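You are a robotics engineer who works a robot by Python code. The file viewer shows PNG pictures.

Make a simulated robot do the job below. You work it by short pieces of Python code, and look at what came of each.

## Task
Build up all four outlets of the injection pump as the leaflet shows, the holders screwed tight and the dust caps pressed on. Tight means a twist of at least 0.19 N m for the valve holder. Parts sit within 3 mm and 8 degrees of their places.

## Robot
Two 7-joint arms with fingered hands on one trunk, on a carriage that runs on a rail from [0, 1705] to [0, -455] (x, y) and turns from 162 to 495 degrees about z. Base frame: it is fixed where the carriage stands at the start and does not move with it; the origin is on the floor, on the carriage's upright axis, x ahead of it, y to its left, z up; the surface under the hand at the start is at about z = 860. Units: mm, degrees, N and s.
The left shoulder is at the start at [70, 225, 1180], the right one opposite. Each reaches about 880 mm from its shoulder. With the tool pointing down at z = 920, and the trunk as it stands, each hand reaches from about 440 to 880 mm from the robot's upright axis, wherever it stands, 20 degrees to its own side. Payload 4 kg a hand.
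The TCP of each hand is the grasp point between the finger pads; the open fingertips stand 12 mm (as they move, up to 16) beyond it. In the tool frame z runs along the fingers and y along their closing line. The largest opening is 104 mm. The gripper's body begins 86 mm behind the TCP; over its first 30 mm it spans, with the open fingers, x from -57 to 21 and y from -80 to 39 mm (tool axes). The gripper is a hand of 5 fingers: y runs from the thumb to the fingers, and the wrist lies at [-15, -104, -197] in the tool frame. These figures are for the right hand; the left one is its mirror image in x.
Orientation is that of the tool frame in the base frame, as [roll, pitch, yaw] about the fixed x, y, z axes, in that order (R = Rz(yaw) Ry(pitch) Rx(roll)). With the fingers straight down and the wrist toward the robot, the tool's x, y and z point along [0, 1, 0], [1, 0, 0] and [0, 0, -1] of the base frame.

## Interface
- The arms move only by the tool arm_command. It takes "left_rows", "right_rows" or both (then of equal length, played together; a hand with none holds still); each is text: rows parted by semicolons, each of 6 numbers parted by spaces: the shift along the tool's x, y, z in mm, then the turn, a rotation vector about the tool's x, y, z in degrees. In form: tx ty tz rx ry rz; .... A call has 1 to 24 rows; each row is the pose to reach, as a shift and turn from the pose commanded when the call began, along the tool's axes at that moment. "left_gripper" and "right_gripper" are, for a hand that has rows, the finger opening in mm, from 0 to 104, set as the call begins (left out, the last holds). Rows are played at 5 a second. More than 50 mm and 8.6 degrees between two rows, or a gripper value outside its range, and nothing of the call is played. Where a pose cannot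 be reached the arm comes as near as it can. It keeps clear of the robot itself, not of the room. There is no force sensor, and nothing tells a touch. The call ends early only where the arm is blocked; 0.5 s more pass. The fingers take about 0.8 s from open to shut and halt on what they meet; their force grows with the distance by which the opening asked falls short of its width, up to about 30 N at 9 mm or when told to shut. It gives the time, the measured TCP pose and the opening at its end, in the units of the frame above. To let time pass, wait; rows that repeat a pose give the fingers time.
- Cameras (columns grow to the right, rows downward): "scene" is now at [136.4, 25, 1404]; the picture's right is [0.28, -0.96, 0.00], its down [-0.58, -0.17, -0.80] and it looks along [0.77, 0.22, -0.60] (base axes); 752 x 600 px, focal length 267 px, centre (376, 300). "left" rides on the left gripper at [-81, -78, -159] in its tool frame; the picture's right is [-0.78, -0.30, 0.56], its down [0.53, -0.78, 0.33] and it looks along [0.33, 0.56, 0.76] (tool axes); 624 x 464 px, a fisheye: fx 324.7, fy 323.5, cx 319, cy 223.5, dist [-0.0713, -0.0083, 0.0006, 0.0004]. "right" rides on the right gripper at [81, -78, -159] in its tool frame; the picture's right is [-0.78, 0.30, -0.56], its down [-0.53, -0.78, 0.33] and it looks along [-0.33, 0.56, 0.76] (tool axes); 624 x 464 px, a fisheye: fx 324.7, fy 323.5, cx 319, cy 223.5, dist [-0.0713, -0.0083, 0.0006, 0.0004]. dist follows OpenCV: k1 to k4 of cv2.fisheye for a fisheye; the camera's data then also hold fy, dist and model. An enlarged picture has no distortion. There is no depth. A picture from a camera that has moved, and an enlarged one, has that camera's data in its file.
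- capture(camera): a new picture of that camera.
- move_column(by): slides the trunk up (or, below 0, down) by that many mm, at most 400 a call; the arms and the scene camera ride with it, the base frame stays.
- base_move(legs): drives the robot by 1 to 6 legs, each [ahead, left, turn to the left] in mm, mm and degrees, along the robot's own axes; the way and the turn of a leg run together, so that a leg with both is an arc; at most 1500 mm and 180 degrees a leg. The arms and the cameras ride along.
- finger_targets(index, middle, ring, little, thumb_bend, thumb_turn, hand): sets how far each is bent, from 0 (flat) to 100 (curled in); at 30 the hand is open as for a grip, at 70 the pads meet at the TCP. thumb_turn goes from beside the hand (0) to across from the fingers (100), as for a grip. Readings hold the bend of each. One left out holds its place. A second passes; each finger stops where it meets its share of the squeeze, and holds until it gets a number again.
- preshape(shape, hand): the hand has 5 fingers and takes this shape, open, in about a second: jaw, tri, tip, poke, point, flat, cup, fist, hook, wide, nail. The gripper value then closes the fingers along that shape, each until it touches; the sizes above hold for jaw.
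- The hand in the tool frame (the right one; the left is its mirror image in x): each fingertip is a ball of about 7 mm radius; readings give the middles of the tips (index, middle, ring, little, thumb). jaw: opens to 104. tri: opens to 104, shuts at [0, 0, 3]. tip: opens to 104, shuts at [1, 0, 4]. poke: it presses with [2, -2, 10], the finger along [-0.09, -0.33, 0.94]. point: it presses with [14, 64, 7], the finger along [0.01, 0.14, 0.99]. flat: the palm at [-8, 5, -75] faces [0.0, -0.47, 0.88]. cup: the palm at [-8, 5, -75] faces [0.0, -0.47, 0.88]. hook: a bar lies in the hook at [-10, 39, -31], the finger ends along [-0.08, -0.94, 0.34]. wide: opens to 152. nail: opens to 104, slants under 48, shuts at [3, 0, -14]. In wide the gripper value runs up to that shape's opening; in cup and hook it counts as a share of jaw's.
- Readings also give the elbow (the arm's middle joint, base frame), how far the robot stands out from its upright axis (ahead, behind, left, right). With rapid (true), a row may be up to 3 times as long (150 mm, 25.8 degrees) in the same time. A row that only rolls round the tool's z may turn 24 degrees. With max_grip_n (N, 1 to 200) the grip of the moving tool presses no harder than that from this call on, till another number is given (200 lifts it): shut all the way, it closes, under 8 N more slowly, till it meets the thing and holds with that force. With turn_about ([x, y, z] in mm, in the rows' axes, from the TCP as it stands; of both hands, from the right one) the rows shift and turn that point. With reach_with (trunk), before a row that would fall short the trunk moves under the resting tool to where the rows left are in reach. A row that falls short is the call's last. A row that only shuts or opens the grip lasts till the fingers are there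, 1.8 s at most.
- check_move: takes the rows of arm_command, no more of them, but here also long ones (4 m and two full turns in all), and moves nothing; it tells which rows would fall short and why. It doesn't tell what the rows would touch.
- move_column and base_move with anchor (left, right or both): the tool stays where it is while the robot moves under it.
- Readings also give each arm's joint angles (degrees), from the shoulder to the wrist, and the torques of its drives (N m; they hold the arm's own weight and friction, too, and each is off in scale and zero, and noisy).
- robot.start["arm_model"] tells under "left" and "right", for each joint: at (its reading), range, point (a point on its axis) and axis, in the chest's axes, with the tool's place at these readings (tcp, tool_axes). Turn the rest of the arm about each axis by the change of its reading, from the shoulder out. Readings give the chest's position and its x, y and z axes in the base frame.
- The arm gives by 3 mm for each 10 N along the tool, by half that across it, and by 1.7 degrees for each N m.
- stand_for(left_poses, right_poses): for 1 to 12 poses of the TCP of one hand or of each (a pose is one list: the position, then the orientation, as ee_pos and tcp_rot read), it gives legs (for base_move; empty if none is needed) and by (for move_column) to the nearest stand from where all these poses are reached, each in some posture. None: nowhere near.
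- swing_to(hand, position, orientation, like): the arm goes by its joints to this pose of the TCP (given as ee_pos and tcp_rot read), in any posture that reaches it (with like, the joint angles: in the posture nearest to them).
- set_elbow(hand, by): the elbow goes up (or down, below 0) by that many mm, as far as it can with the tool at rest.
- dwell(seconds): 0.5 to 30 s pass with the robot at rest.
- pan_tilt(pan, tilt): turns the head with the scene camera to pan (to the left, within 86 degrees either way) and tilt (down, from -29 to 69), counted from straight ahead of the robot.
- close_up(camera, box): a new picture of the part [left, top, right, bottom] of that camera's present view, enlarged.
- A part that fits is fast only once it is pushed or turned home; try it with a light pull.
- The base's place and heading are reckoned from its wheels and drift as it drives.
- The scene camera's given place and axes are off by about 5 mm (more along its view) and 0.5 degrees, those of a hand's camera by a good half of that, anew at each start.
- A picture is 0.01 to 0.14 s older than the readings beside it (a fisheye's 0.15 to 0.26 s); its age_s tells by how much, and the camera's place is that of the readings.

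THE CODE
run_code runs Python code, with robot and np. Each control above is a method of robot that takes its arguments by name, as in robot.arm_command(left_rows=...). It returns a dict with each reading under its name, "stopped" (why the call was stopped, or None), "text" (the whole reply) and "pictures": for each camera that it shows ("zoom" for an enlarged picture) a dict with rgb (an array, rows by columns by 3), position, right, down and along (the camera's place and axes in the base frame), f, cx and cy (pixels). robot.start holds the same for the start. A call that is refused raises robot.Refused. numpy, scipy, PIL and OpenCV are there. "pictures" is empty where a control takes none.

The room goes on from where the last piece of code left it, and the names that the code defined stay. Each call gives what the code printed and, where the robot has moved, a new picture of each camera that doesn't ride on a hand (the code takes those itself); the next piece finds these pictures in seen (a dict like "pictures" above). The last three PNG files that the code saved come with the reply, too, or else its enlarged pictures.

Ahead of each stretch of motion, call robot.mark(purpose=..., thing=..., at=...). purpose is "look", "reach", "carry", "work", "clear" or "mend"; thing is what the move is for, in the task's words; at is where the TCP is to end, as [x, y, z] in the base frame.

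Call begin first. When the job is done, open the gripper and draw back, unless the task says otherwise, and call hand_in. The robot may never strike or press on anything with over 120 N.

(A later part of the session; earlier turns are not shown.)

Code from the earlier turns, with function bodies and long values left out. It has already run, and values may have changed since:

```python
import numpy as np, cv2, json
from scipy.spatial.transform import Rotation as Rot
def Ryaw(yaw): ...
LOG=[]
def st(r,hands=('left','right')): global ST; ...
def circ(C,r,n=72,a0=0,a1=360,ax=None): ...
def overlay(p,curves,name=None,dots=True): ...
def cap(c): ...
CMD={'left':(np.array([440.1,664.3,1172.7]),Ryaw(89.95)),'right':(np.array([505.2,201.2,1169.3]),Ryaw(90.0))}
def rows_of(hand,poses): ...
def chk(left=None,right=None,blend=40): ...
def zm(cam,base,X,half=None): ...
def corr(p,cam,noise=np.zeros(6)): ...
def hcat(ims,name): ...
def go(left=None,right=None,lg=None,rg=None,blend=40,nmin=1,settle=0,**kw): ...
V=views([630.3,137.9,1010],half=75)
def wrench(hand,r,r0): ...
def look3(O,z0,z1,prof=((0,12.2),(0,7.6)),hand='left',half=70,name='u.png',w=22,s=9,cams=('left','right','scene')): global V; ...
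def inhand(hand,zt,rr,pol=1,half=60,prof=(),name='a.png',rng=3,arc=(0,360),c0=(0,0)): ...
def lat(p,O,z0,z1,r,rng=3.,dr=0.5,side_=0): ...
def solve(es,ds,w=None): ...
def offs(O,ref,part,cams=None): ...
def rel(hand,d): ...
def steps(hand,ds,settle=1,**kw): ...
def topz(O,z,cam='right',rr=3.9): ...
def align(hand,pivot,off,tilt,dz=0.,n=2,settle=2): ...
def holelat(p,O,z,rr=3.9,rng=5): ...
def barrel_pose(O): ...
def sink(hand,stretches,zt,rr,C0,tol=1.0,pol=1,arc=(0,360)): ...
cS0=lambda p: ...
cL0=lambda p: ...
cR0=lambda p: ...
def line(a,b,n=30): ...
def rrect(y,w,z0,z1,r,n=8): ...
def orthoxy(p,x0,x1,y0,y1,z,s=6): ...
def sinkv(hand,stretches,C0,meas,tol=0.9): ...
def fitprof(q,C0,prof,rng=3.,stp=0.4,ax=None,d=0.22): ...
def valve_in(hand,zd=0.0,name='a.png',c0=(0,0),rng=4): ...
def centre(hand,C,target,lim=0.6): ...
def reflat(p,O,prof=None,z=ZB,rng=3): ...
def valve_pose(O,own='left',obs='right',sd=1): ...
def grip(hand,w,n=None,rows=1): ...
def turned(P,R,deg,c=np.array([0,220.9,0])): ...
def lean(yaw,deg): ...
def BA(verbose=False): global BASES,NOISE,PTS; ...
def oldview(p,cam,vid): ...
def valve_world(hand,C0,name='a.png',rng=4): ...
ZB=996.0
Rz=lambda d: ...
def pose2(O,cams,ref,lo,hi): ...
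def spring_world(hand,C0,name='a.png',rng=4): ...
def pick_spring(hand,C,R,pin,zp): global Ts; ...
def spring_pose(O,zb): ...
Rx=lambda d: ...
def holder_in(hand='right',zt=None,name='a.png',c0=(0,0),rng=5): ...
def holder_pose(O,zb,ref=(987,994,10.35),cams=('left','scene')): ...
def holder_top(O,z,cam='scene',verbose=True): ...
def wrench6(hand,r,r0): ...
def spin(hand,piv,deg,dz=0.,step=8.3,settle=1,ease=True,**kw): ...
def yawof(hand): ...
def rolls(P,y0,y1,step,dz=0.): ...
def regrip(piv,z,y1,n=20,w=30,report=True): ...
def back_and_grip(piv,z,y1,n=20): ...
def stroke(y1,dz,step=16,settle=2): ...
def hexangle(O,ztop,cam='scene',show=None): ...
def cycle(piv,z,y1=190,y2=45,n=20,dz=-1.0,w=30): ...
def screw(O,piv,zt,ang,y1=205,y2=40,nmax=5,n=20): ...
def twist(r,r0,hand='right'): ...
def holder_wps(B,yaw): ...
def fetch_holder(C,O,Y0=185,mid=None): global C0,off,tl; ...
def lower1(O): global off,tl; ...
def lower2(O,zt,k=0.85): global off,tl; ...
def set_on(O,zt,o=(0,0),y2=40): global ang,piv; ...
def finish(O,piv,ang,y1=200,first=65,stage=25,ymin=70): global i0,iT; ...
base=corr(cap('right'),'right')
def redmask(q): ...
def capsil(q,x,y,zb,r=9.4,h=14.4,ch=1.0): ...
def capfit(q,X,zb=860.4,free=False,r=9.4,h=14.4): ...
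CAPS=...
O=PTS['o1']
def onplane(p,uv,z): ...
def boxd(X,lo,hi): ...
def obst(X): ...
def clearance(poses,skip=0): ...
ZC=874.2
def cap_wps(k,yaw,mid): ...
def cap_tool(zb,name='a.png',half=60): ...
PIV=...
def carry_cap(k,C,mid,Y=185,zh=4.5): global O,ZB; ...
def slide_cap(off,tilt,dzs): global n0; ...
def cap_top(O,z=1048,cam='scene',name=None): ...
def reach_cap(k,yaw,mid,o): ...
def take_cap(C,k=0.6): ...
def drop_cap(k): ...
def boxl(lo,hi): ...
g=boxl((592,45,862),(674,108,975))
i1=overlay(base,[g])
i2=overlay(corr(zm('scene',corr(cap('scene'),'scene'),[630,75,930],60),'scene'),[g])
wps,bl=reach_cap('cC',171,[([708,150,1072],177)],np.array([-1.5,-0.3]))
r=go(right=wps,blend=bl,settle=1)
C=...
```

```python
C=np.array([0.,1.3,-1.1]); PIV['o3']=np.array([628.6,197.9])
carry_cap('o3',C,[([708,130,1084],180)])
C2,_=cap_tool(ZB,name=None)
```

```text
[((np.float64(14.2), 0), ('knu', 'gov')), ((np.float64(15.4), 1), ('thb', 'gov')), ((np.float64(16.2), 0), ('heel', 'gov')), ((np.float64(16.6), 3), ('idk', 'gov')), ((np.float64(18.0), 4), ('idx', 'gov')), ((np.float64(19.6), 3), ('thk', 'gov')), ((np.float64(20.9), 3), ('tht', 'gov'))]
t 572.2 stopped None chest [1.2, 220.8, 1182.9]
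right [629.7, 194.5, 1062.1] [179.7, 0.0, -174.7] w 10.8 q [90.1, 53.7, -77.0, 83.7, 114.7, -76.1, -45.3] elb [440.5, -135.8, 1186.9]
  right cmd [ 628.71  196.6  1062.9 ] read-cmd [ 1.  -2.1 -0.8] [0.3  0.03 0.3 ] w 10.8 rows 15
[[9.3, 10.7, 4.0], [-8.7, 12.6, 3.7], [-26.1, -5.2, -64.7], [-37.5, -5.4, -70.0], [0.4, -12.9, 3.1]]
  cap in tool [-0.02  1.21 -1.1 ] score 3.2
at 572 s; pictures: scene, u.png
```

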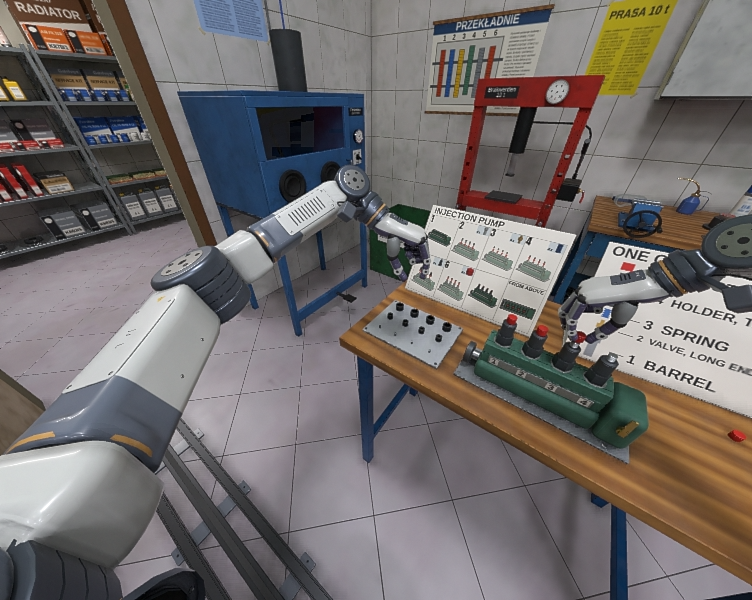

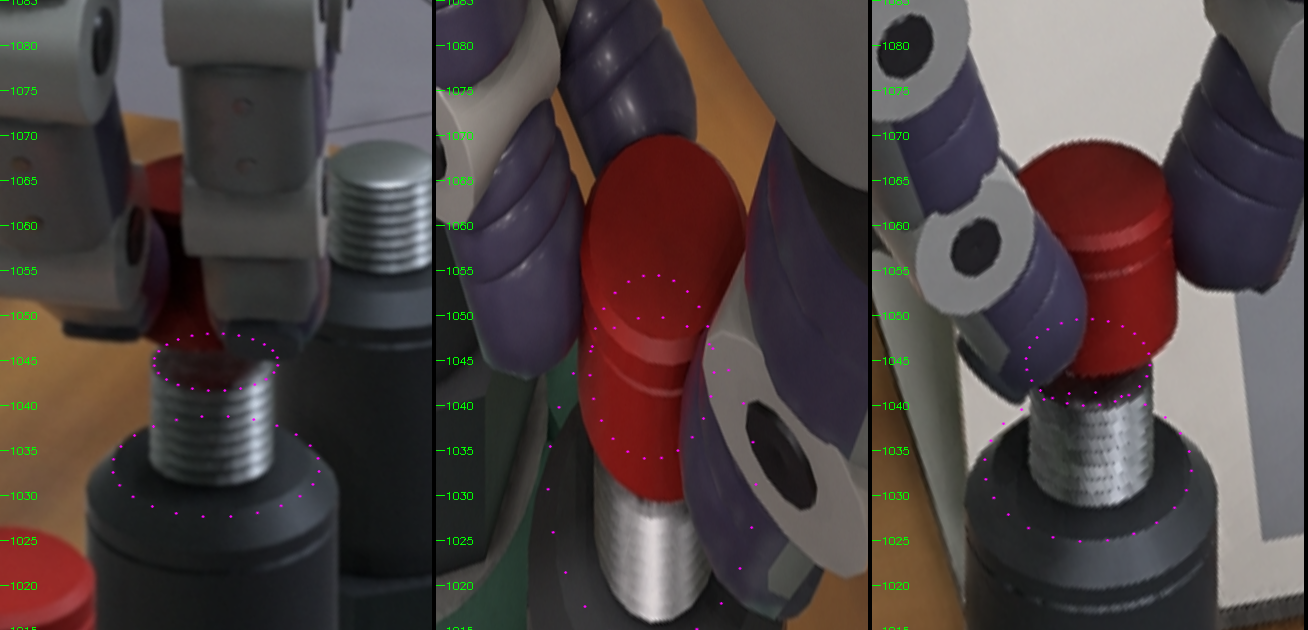

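```python
slide_cap((-0.3,-0.7),(0,0.028),[-1.2,-3.5,-6,-8.5])
```

```text
t 573.5 stopped None chest [1.1, 220.7, 1182.9]
  right cmd [ 629.01  196.92 1054.39] read-cmd [ 0.8 -0.3 -0.9] [ 0.12 -0.15  0.3 ] w 10.4 rows 6
force [ 0.  -1.5  0.5] [[9.3, 10.7, 4.0], [-9.3, 11.8, 3.8], [-26.1, -5.2, -64.7], [-37.5, -5.4, -70.0], [1.8, -13.7, 2.8]]
at 574 s; pictures: scene, u.png
```

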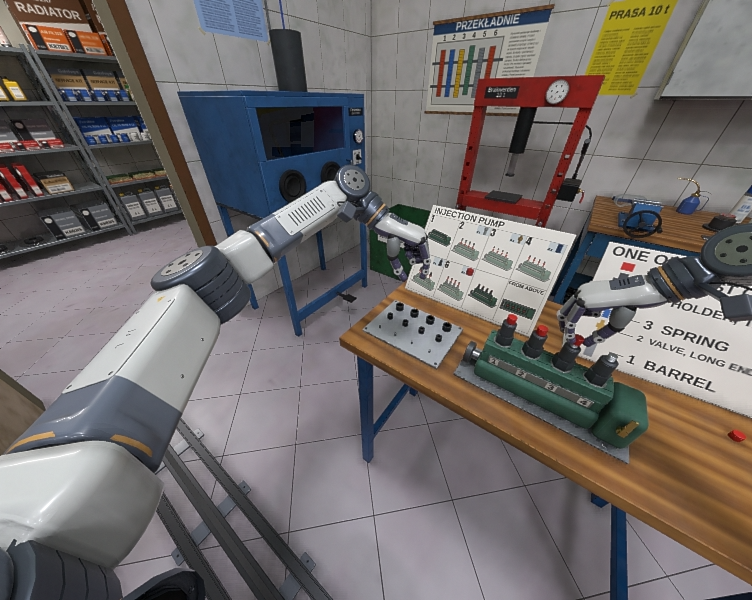

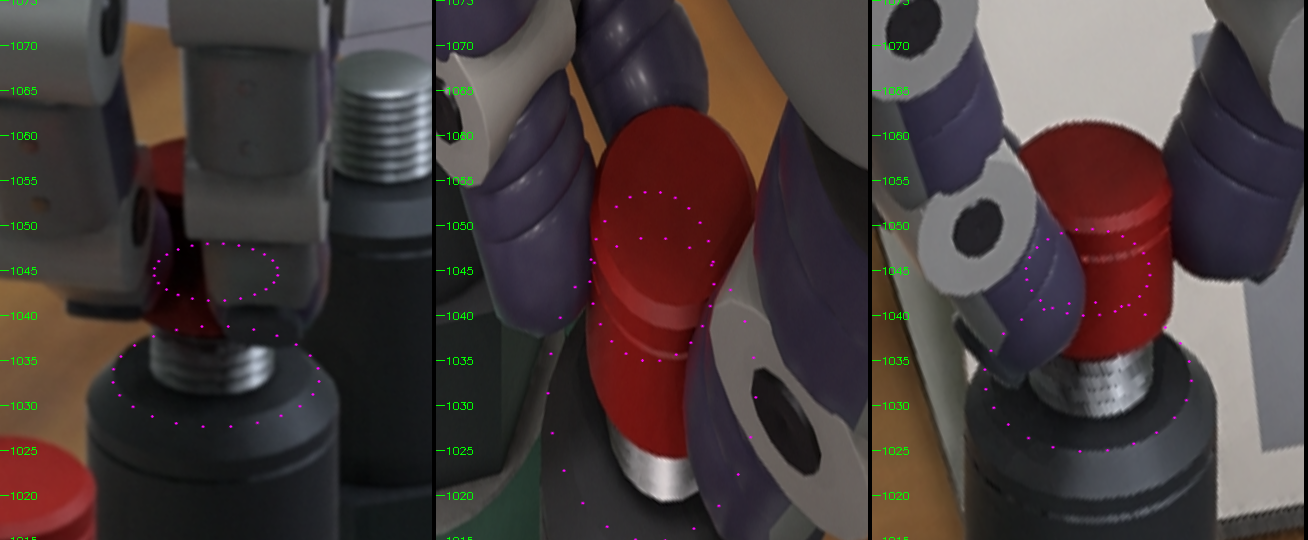

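```python
drop_cap('o3')
qq=corr(zm('scene',corr(cap('scene'),'scene'),np.array([*CAPS['cR'],868.]),25),'scene'); print(capfit(qq,CAPS['cR'],r=9.27,h=14.7))
wps,bl=reach_cap('cR',128,[([700,40,1070],155)],np.array([-1.5,0.])); chk(right=wps,blend=bl)
```

```text
cap top z 1056.24 lateral 0.21 score 4.3
-7.240934415176525
t 574.3 stopped None chest [1.1, 220.6, 1182.9]
  right cmd [ 629.01  196.92 1047.15] read-cmd [ 0.5 -0.2 -0.5] [ 0.13 -0.35  0.2 ] w 10.4 rows 2
t 575.9 stopped None chest [1.2, 220.7, 1182.9]
  right cmd [ 629.01  196.92 1047.15] read-cmd [ 0.6 -0.3 -0.8] [ 0.13 -0.35  0.2 ] w 30.0 rows 1
[[9.5, 21.4, 3.1], [-9.2, 21.9, 4.2], [-25.6, -6.8, -55.1], [-36.3, -8.9, -62.9], [0.7, -23.3, 2.8]] [58.0, 58.0, 95.0, 97.0, 58.0, 100.0]
  cap top z 1048.82 lateral 0.63 score 4.3
(array([ 764.0447836 , -138.52719384]), np.float64(1.069592861171174))
[((np.float64(17.3), 0), ('tht', 'o4')), ((np.float64(17.6), 0), ('idx', 'o3')), ((np.float64(21.1), 1), ('idx', 'o4')), ((np.float64(23.5), 13), ('mik', 'leaf')), ((np.float64(23.7), 0), ('mid', 'o3')), ((np.float64(24.5), 13), ('mid', 'leaf')), ((np.float64(31.2), 13), ('rng', 'leaf'))]
rows 15
every row is in reach
right fingertips at the last pose, as now bent (base frame): [[777.0, -118.0, 889.0], [788.0, -132.0, 889.0], [775.0, -163.0, 948.0], [780.0, -173.0, 956.0], [746.0, -152.0, 890.0]]
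at 576 s; pictures: scene, u.png
```

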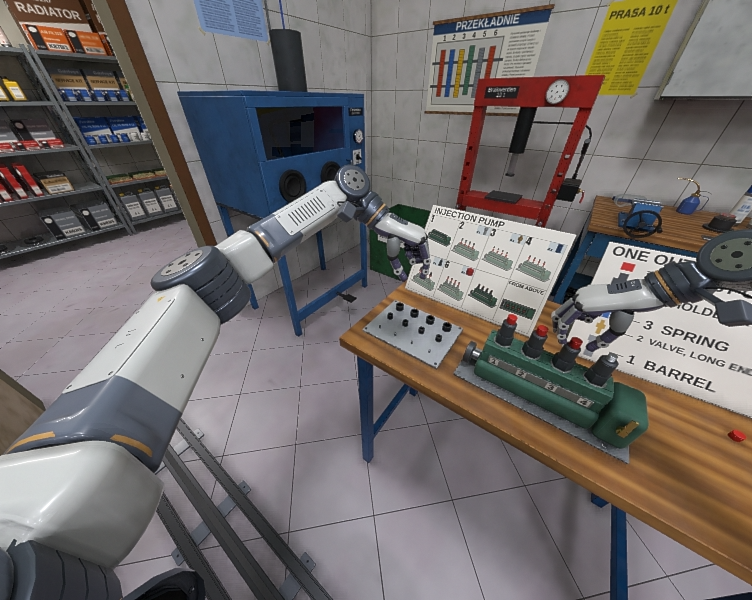

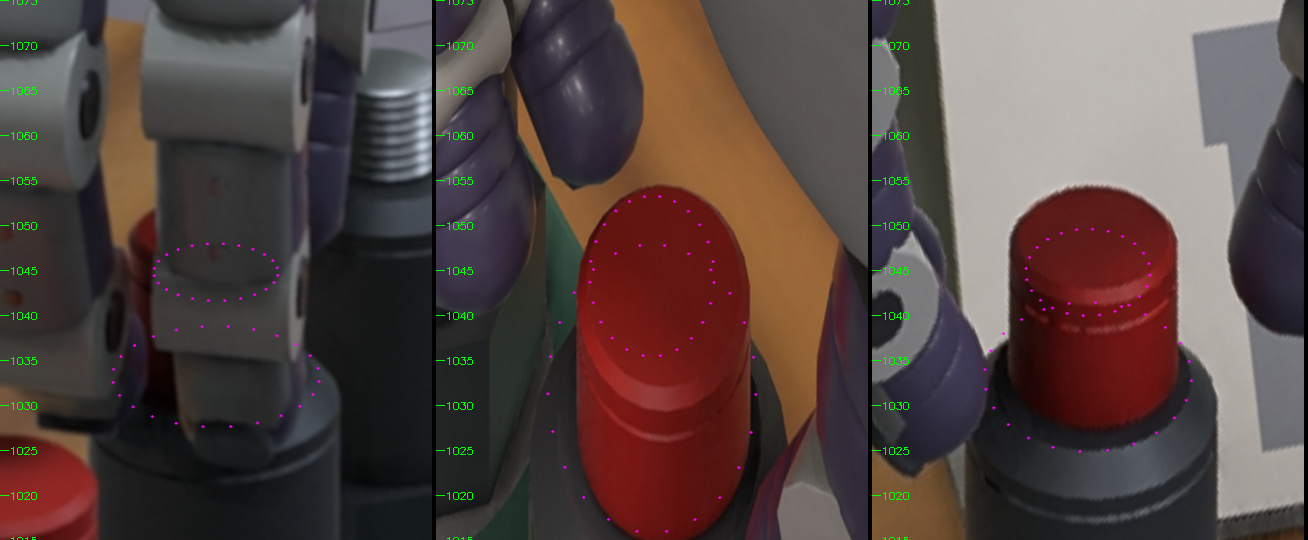

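```python
robot.mark(purpose='reach',thing='dust cap for outlet 4',at=[float(wps[-1][0][0]),float(wps[-1][0][1]),ZC])
r=go(right=wps,blend=bl,settle=1)
C,q=cap_tool(r['right_ee_pos'][2]-860.4)
if np.hypot(C[0],C[1])<4.5 and not r['stopped']: C=take_cap(C,0.8)
```

```text
t 579.3 stopped None chest [0.2, 220.8, 1179.4]
right [767.1, -138.9, 892.9] [179.9, 0.0, 128.6] w 30.0 q [73.8, 69.3, -82.8, 52.1, 117.0, -51.8, -47.0] elb [377.2, -208.2, 1142.7]
  right cmd [ 762.6 -138.8  893. ] read-cmd [ 4.5 -0.1 -0.1] [ 0.06 -0.08  0.6 ] w 30.0 rows 16
  cap in tool [ 0.65 -5.72 17.8 ] score 2.6
at 579 s; pictures: scene, a.png
```

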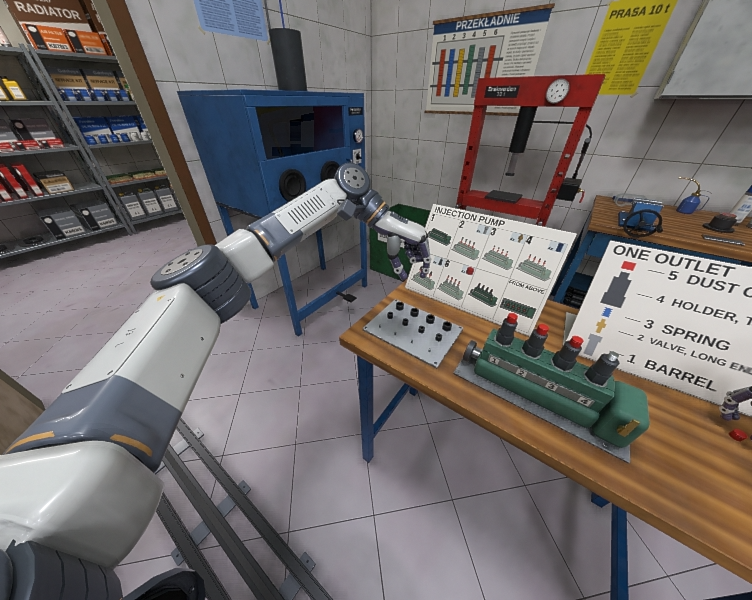

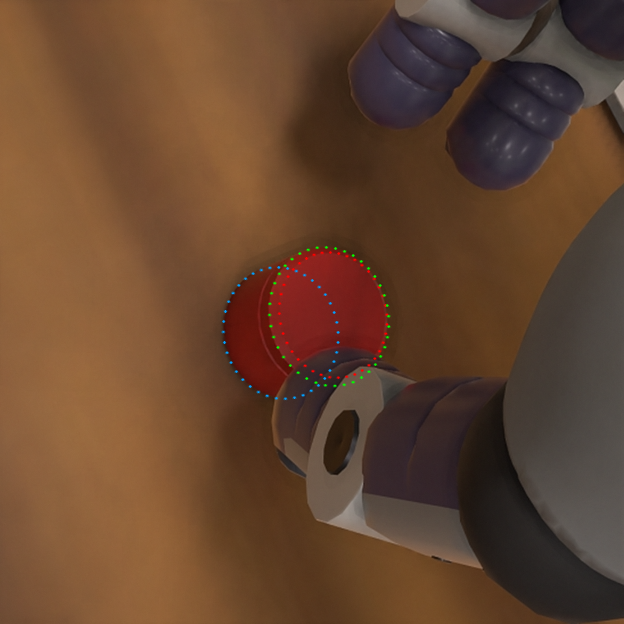

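```python
C=take_cap(C,0.75)
```

```text
t 580.3 stopped None chest [0.4, 221.0, 1179.4]
  right cmd [ 759.21 -140.82  873.6 ] read-cmd [ 3.9  0.3 -0.9] [-0.   0.   0.6] w 30.0 rows 4
  cap in tool [ 1.02 -1.75 -2.4 ] score 2.5
t 582.2 stopped None chest [0.3, 221.0, 1179.4]
  right cmd [ 759.21 -140.82  873.6 ] read-cmd [ 3.7  0.2 -0.5] [ 0.06 -0.08  0.6 ] w 9.6 rows 3
[[7.6, 9.8, 4.0], [-9.0, 12.3, 4.3], [-24.1, -6.7, -63.3], [-35.6, -5.8, -68.1], [0.5, -14.0, 3.4]] [67.0, 65.0, 100.0, 100.0, 65.0, 100.0]
  cap in tool [-0.93  0.65 -2.  ] score 2.4
at 582 s; pictures: scene, a.png
```

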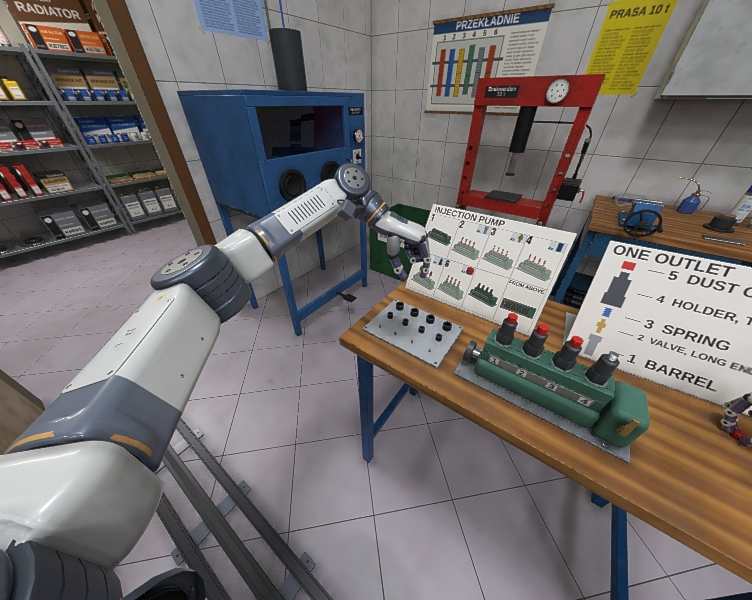

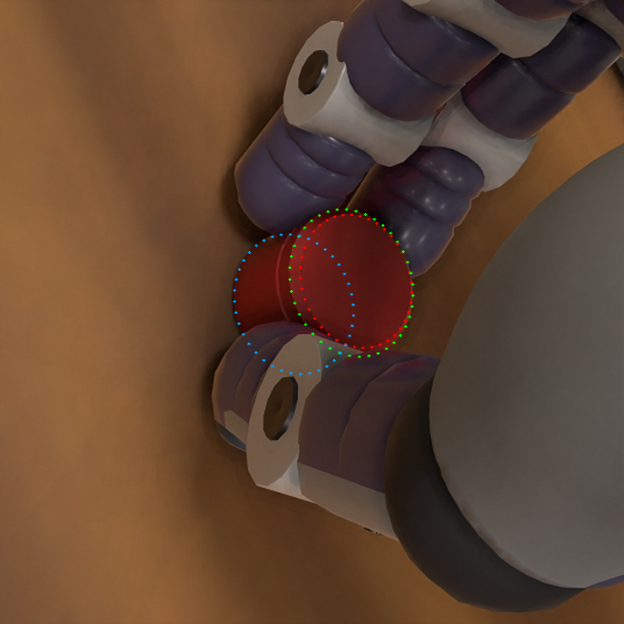

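```python
PIV['o4']=np.array([628.7,140.6])
carry_cap('o4',C,[([690,30,1086],168)])
C2,_=cap_tool(ZB,name=None)
```

```text
[((np.float64(24.4), 11), ('idx', 'o4')), ((np.float64(25.7), 11), ('mid', 'o4')), ((np.float64(31.3), 0), ('mik', 'leaf')), ((np.float64(32.3), 0), ('mid', 'leaf')), ((np.float64(39.1), 0), ('rng', 'leaf')), ((np.float64(42.1), 0), ('lit', 'leaf')), ((np.float64(42.3), 0), ('idx', 'leaf'))]
t 585.8 stopped None chest [0.5, 222.0, 1195.8]
right [629.0, 139.9, 1064.1] [-179.9, 0.1, -174.7] w 10.5 q [85.0, 60.0, -71.7, 85.2, 114.4, -79.4, -49.8] elb [417.0, -168.7, 1183.6]
  right cmd [ 627.83  139.87 1062.  ] read-cmd [1.2 0.  2.1] [-0.09 -0.11  0.3 ] w 10.5 rows 17
[[7.5, 9.2, 2.8], [-9.0, 12.3, 4.3], [-25.2, -4.3, -64.3], [-36.8, -4.9, -70.4], [0.5, -14.0, 3.4]]
  cap in tool [-1.74  1.   -2.  ] score 3.2
at 586 s; pictures: scene, u.png
```

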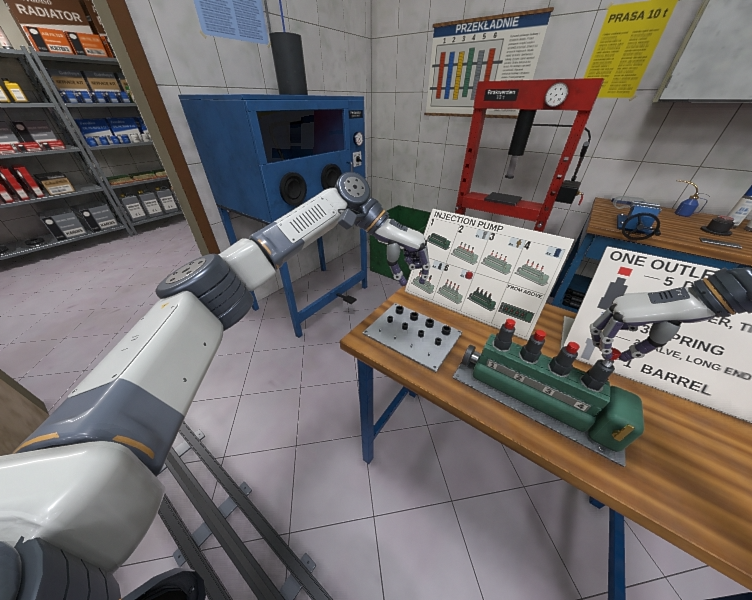

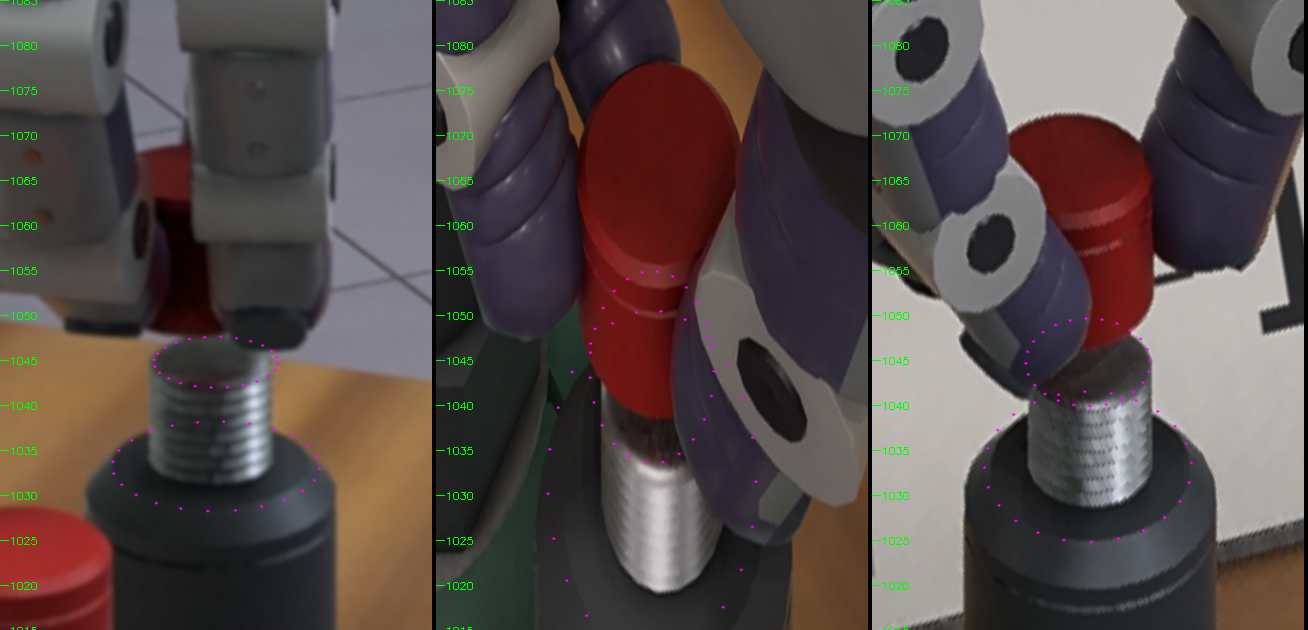

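```python
slide_cap((1.4,1.6),(0,0.01),[-1.2,-3.5,-6,-8.5])
```

```text
t 587.1 stopped None chest [0.6, 221.9, 1195.8]
  right cmd [ 626.43  138.14 1053.5 ] read-cmd [ 0.5 -0.6  1. ] [ 0.05 -0.25  0.1 ] w 10.5 rows 6
force [-1.2 -0.3  0.4] [[7.5, 9.2, 2.8], [-9.0, 12.3, 4.3], [-25.2, -4.3, -64.3], [-36.8, -4.9, -70.4], [0.5, -14.0, 3.4]]
at 587 s; pictures: scene, u.png
```

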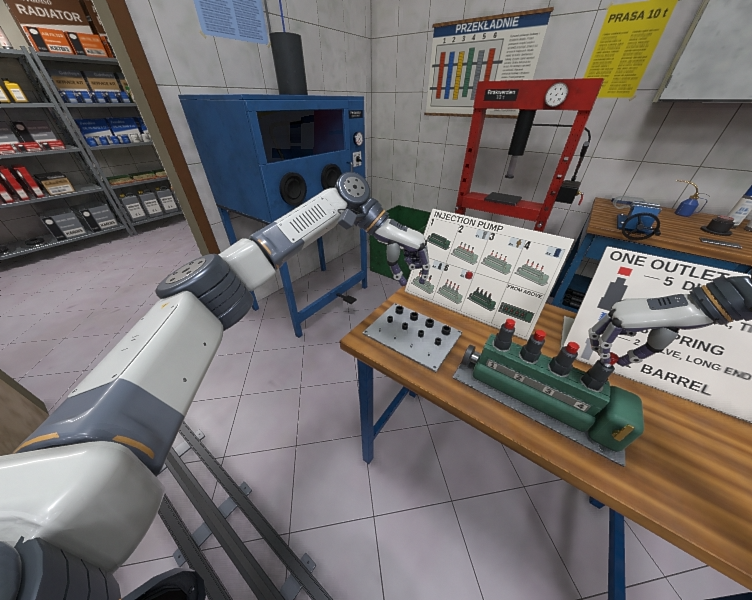

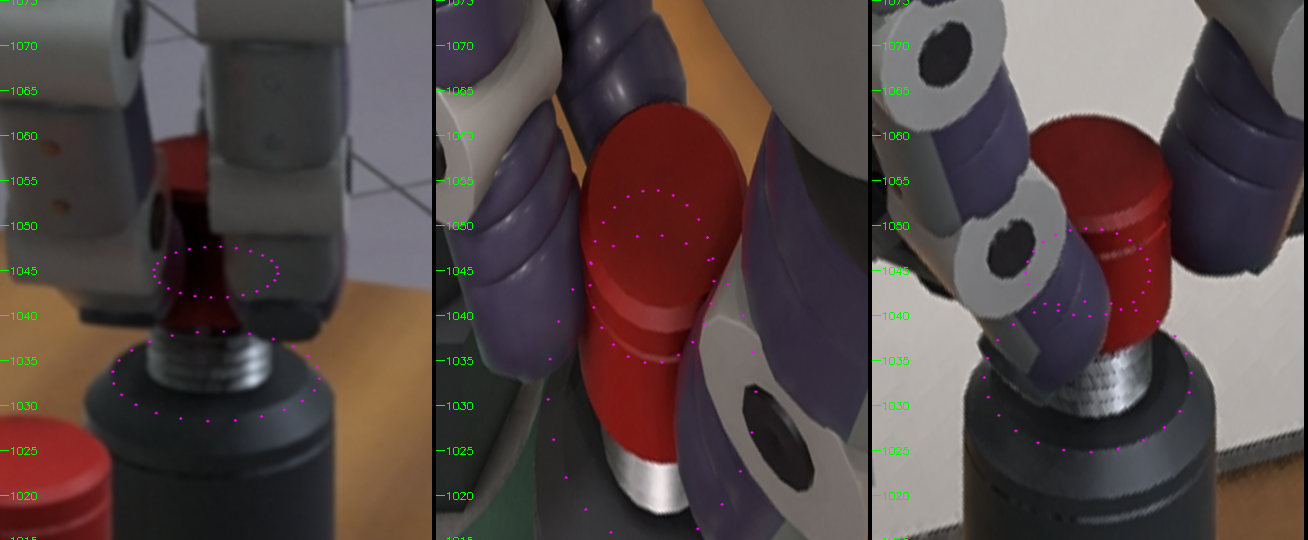

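```python
drop_cap('o4')
P,R=CMD['right']
robot.mark(purpose='reach',thing='dust cap on outlet 4, to press it home',at=[628.7,140.,1062.])
r=steps('right',[[0,0,12],[.5,.5,26],[1,1,34]],0,quiet=True)
r=robot.preshape(shape='poke',hand='right'); st(r,['right']); print(r['right_fingertips'],r['right_bend'],r['right_gripper_width'])
look3(O,1015,1135,prof=[(1044.8-O[2],6.9),(1033.3-O[2],11.5)],hand='right',half=100,w=50,s=5,cams=('left','right','scene'))
```

```text
cap top z 1056.81 lateral -0.05 score 3.7
-7.80619811684528
t 587.9 stopped None chest [0.6, 221.8, 1195.8]
  right cmd [ 626.43  138.14 1045.69] read-cmd [1.3 1.3 0.9] [ 0.05 -0.25  0.1 ] w 10.5 rows 2
t 589.2 stopped None chest [0.5, 221.9, 1195.8]
  right cmd [ 626.43  138.14 1045.69] read-cmd [1.2 1.2 1.2] [ 0.05 -0.25  0.1 ] w 29.8 rows 1
[[7.9, 21.8, 3.4], [-8.2, 21.8, 3.8], [-24.4, -5.1, -57.0], [-35.9, -7.9, -62.6], [-0.5, -23.8, 3.6]] [58.0, 59.0, 96.0, 97.0, 59.0, 100.0]
  cap top z 1048.85 lateral 0.03 score 4.3
t 590.3 stopped None chest [0.4, 221.9, 1195.8]
  right cmd [ 627.43  139.14 1079.69] read-cmd [-0.1  0.8  0.3] [ 0.05 -0.25  0.2 ] w 29.8 rows 3
t 591.9 stopped None chest [0.5, 221.8, 1195.8]
right [627.4, 139.6, 1079.9] [179.4, 0.3, -174.9] w 0.1 q [85.6, 60.2, -69.8, 85.3, 114.8, -81.0, -49.0] elb [416.3, -169.8, 1189.4]
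[[1.7, 2.0, 3.0], [-9.4, -3.4, -44.5], [-25.9, -7.4, -50.9], [-39.1, -9.3, -56.5], [10.8, 1.4, -38.3]] [71.0, 91.0, 92.0, 93.0, 100.0, 94.0] 0.1
at 592 s; pictures: scene, u.png
```

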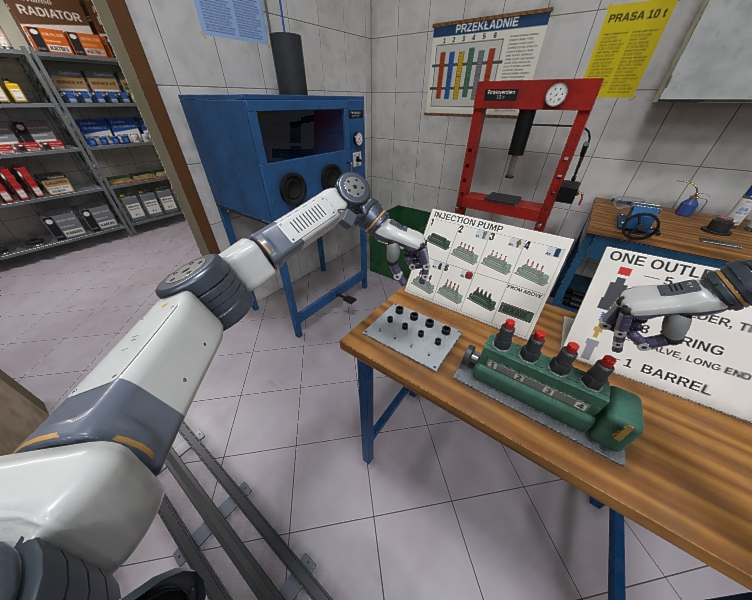

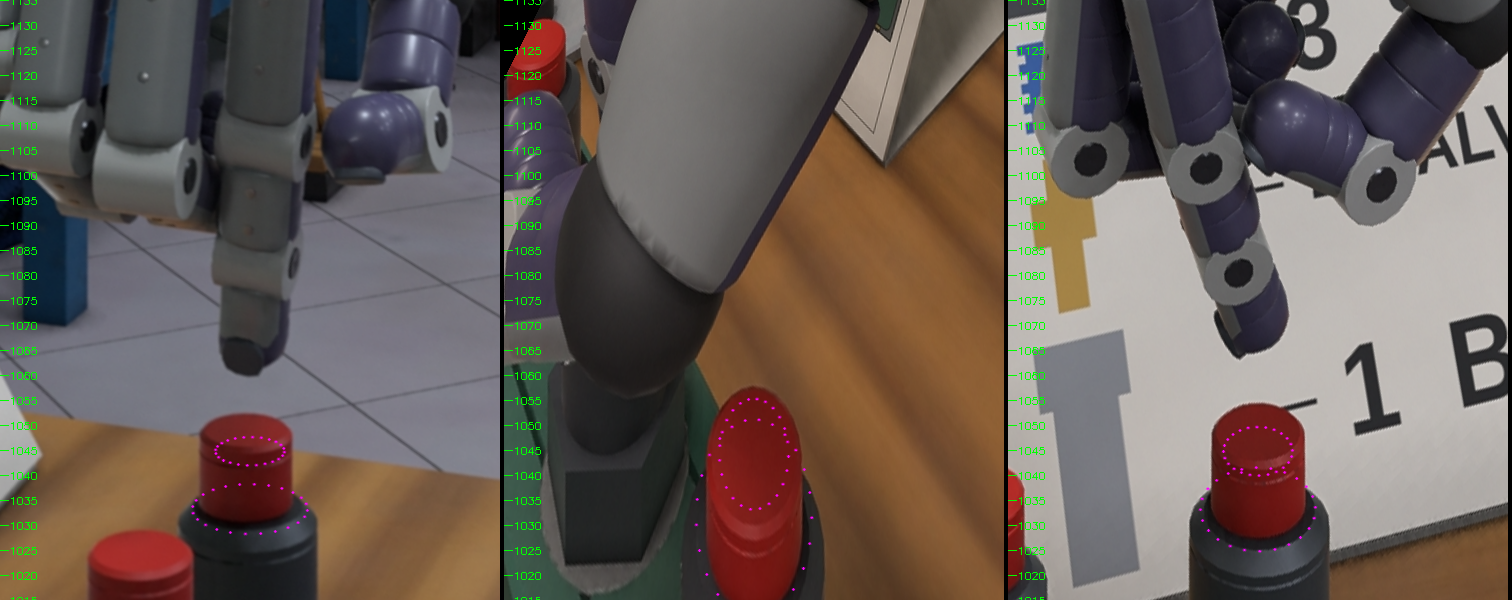

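```python
look3(O,1015,1135,prof=[(1044.8-O[2],6.9),(1033.3-O[2],11.5)],hand='right',half=100,w=50,s=5,cams=('left','scene'))
P,R=CMD['right']; T=np.array(r['right_ee_pos'])+R@np.array(r['right_fingertips'][0]); print(T)
ims=[]
for c in ('left','scene'):
    q=V[c]; d=T-q['position']; d/=np.linalg.norm(d); a=np.cross(d,[0,0,1.]); a/=np.linalg.norm(a); b=np.cross(d,a)
    ims.append(overlay(q,[np.array([T+7*(np.cos(t)*a+np.sin(t)*b) for t in np.linspace(0,6.28,30)]),circ(np.array([O[0],O[1],1048.6]),8.35,30)])); print(q['position'],q.get('age_s'))
hcat(ims,'a.png')
```

```text
[ 625.53215753  141.47413093 1076.91859131]
[ 469.07178171  596.90819259 1242.62661461] 0.188
[ 117.44959188  295.56804564 1421.98467365] 0.032
at 592 s; pictures: u.png, a.png
```

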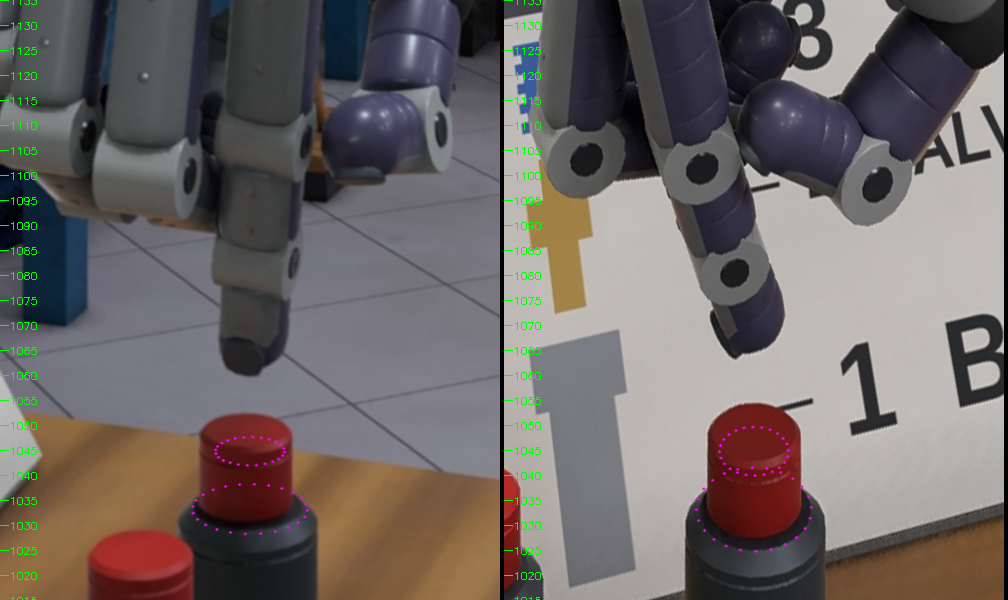

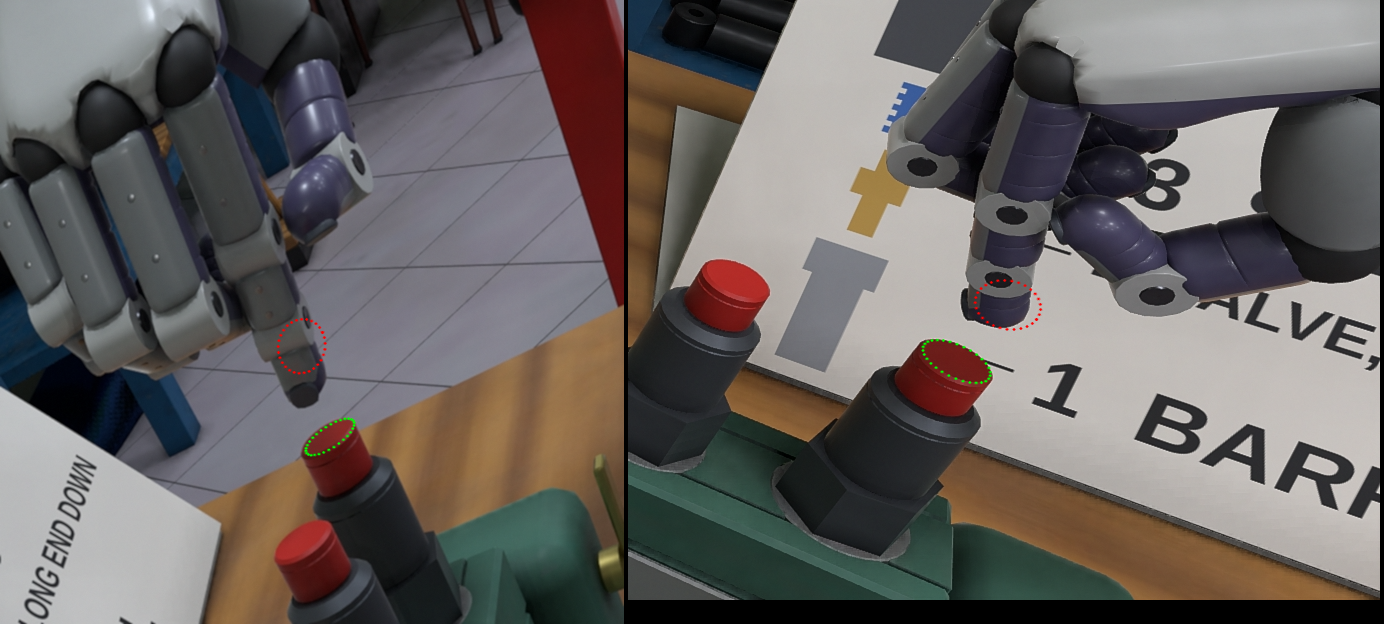

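```python
f=np.array([-0.09,-0.33,0.94]); f/=np.linalg.norm(f); c=np.cross(f,[0,0,1.]); Rrel=Rot.from_rotvec(c/np.linalg.norm(c)*np.arccos(f[2])*0.9).as_matrix()
RP=Ryaw(178)@Rrel; BALL=np.array([2.3,0.6,3.2]); print(RP@f)
CC={'o4':np.array([628.3,139.6]),'o3':np.array([628.9,198.0]),'o2':np.array([628.4,255.9]),'o1':np.array([628.7,313.0])}
def ppos(k,z): return np.array([*CC[k],z])-RP@BALL
ps=[(ppos(k,z),RP) for k in CC for z in (1064,1040)]
print(robot.check_move(right_rows=rows_of('right',ps))['text'])
r=go(right=[(ppos('o4',1061.5),RP,12)],settle=2,nmin=3); print(r['right_fingertips'],r['right_bend'])
look3(O,1015,1105,prof=[(1048.6-O[2],8.35)],hand='right',half=80,w=40,s=6,cams=('left','right','scene'))
```

```text
[ 0.0080003  -0.03396248 -0.99939109]
every row is in reach
right fingertips at the last pose, as now bent (base frame): [[629.0, 313.0, 1041.0], [643.0, 294.0, 1083.0], [660.0, 288.0, 1088.0], [674.0, 284.0, 1092.0], [623.0, 300.0, 1081.0]]
t 594.4 stopped None chest [0.6, 222.0, 1195.8]
right [632.4, 136.5, 1065.6] [162.5, -4.6, 179.0] w 0.1 q [74.6, 65.6, -64.6, 84.1, 128.4, -69.6, -54.2] elb [392.1, -195.5, 1164.0]
  right cmd [ 630.79  138.01 1064.18] read-cmd [ 1.6 -1.5  1.4] [ 0.1  -0.06  0.28] w 0.1 rows 12
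[[2.3, 0.7, 2.9], [-9.4, -3.0, -46.7], [-25.7, -6.8, -55.3], [-36.9, -7.6, -62.0], [6.4, -3.0, -40.4]] [71.0, 93.0, 95.0, 96.0, 100.0, 100.0]
at 594 s; pictures: scene, u.png
```

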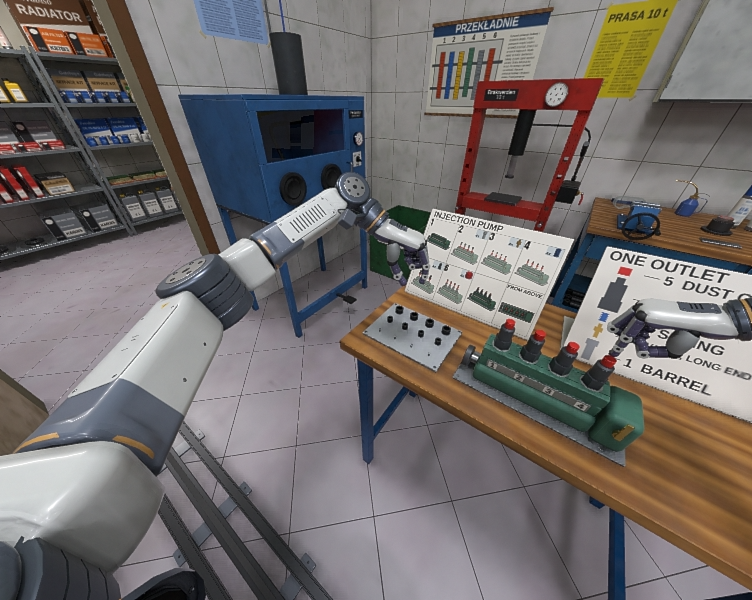

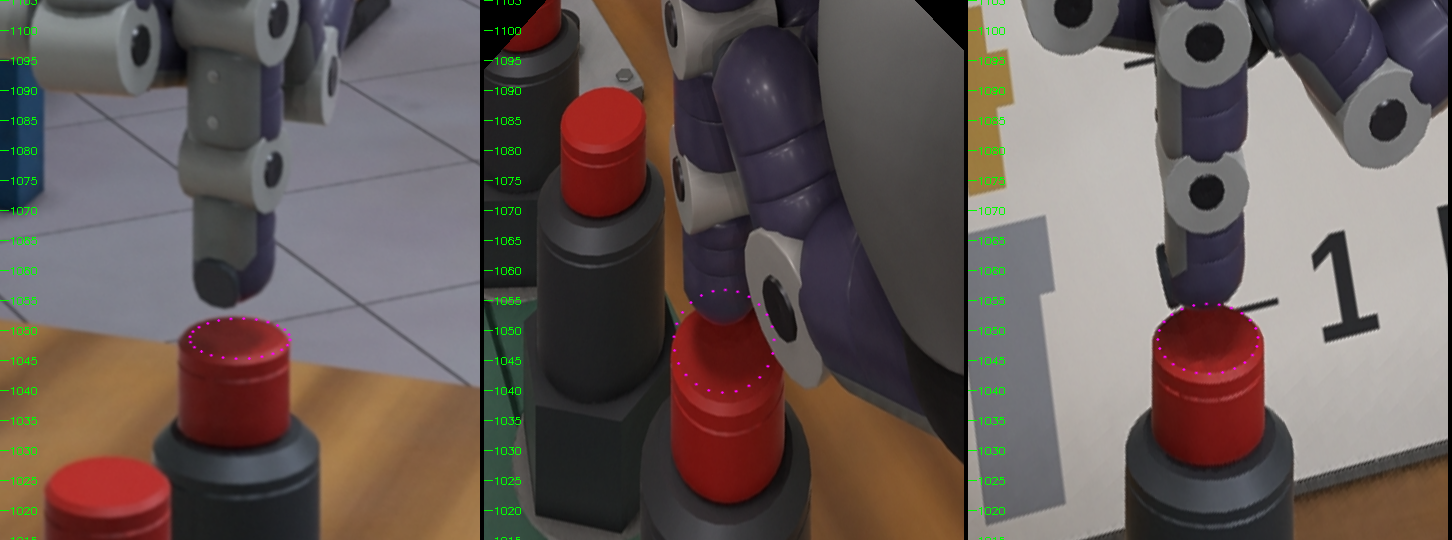

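```python
robot.mark(purpose='work',thing='dust cap on outlet 4: press it home',at=[float(x) for x in ppos('o4',1055)])
n0=len(LOG)-1; cap_top(O)
r=steps('right',[[0,0,-5],[0,0,-9],[0,0,-12.5],[0,0,-16]],1,quiet=True)
print('force',wrench('right',LOG[-1],LOG[n0]).round(1),r['right_fingertips'][0],r['right_bend']); cap_top(O)
look3(O,1015,1105,prof=[(1048.6-O[2],8.35)],hand='right',half=80,w=40,s=6,cams=('left','right','scene'))
```

```text
cap top z 1048.77 lateral 0.04 score 4.0
t 595.5 stopped None chest [-1.4, 221.1, 1200.6]
  right cmd [ 630.79  138.01 1048.18] read-cmd [-1.2  0.2  8.7] [ 0.69 -0.28  0.33] w 0.1 rows 5
force [ -2.3  -0.5 -14. ] [2.3, 0.7, 2.9] [70.0, 93.0, 95.0, 96.0, 100.0, 100.0]
  cap top z 1048.44 lateral -0.16 score 3.6
at 596 s; pictures: scene, u.png
```

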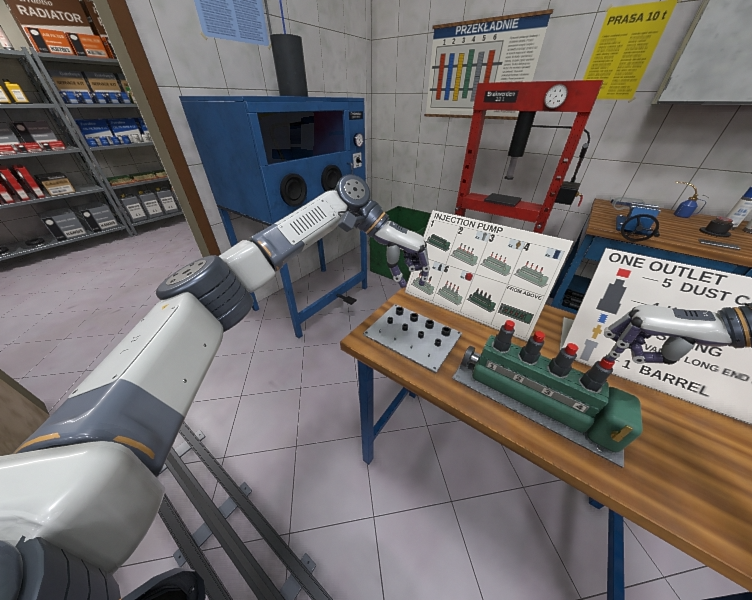

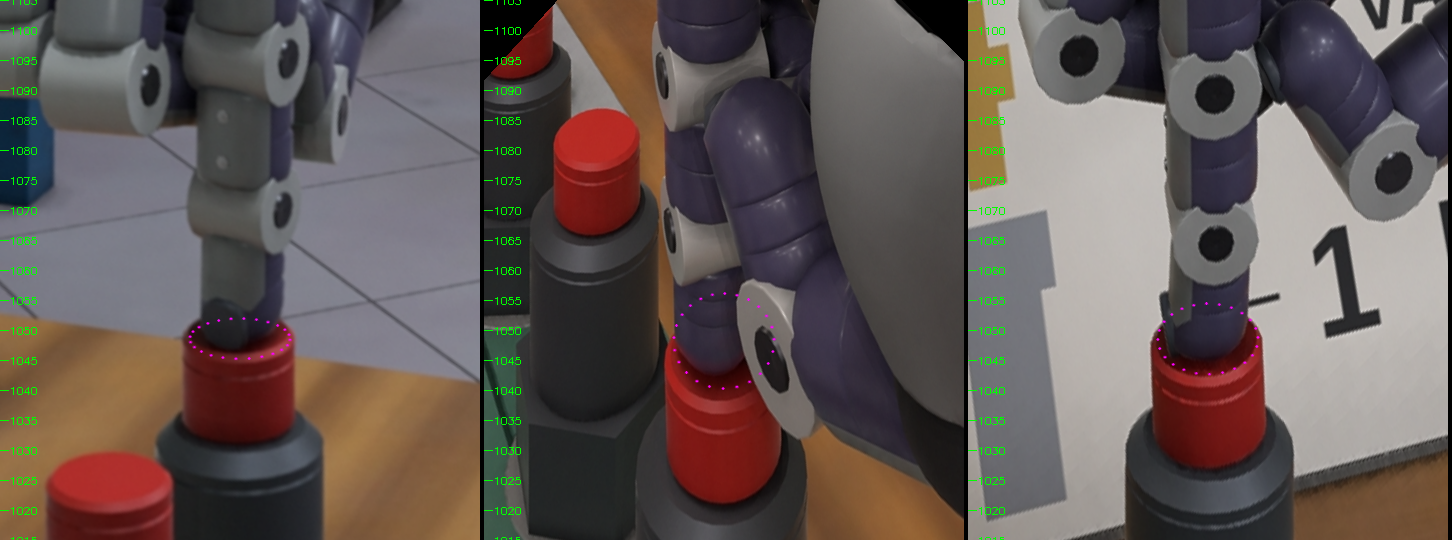

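```python
r=steps('right',[[0.3,0,-3.5],[0.6,0,-7],[1,0,-10]],2,quiet=True)
print('force',wrench('right',LOG[-1],LOG[n0]).round(1),r['right_fingertips'][0],r['right_bend']); cap_top(O)
look3(O,1015,1105,prof=[(1048.6-O[2],8.35)],hand='right',half=80,w=40,s=6,cams=('left','right','scene'))
```

```text
t 597.0 stopped None chest [-4.4, 221.2, 1200.3]
  right cmd [ 631.79  138.01 1038.18] read-cmd [-2.2 -0.1 19.1] [ 1.48 -0.79  0.07] w 0.1 rows 5
force [ -2.1  -0.4 -28.2] [2.4, 2.1, 3.3] [71.0, 93.0, 95.0, 96.0, 100.0, 100.0]
  cap top z 1048.52 lateral -0.22 score 3.4
at 597 s; pictures: scene, u.png
```

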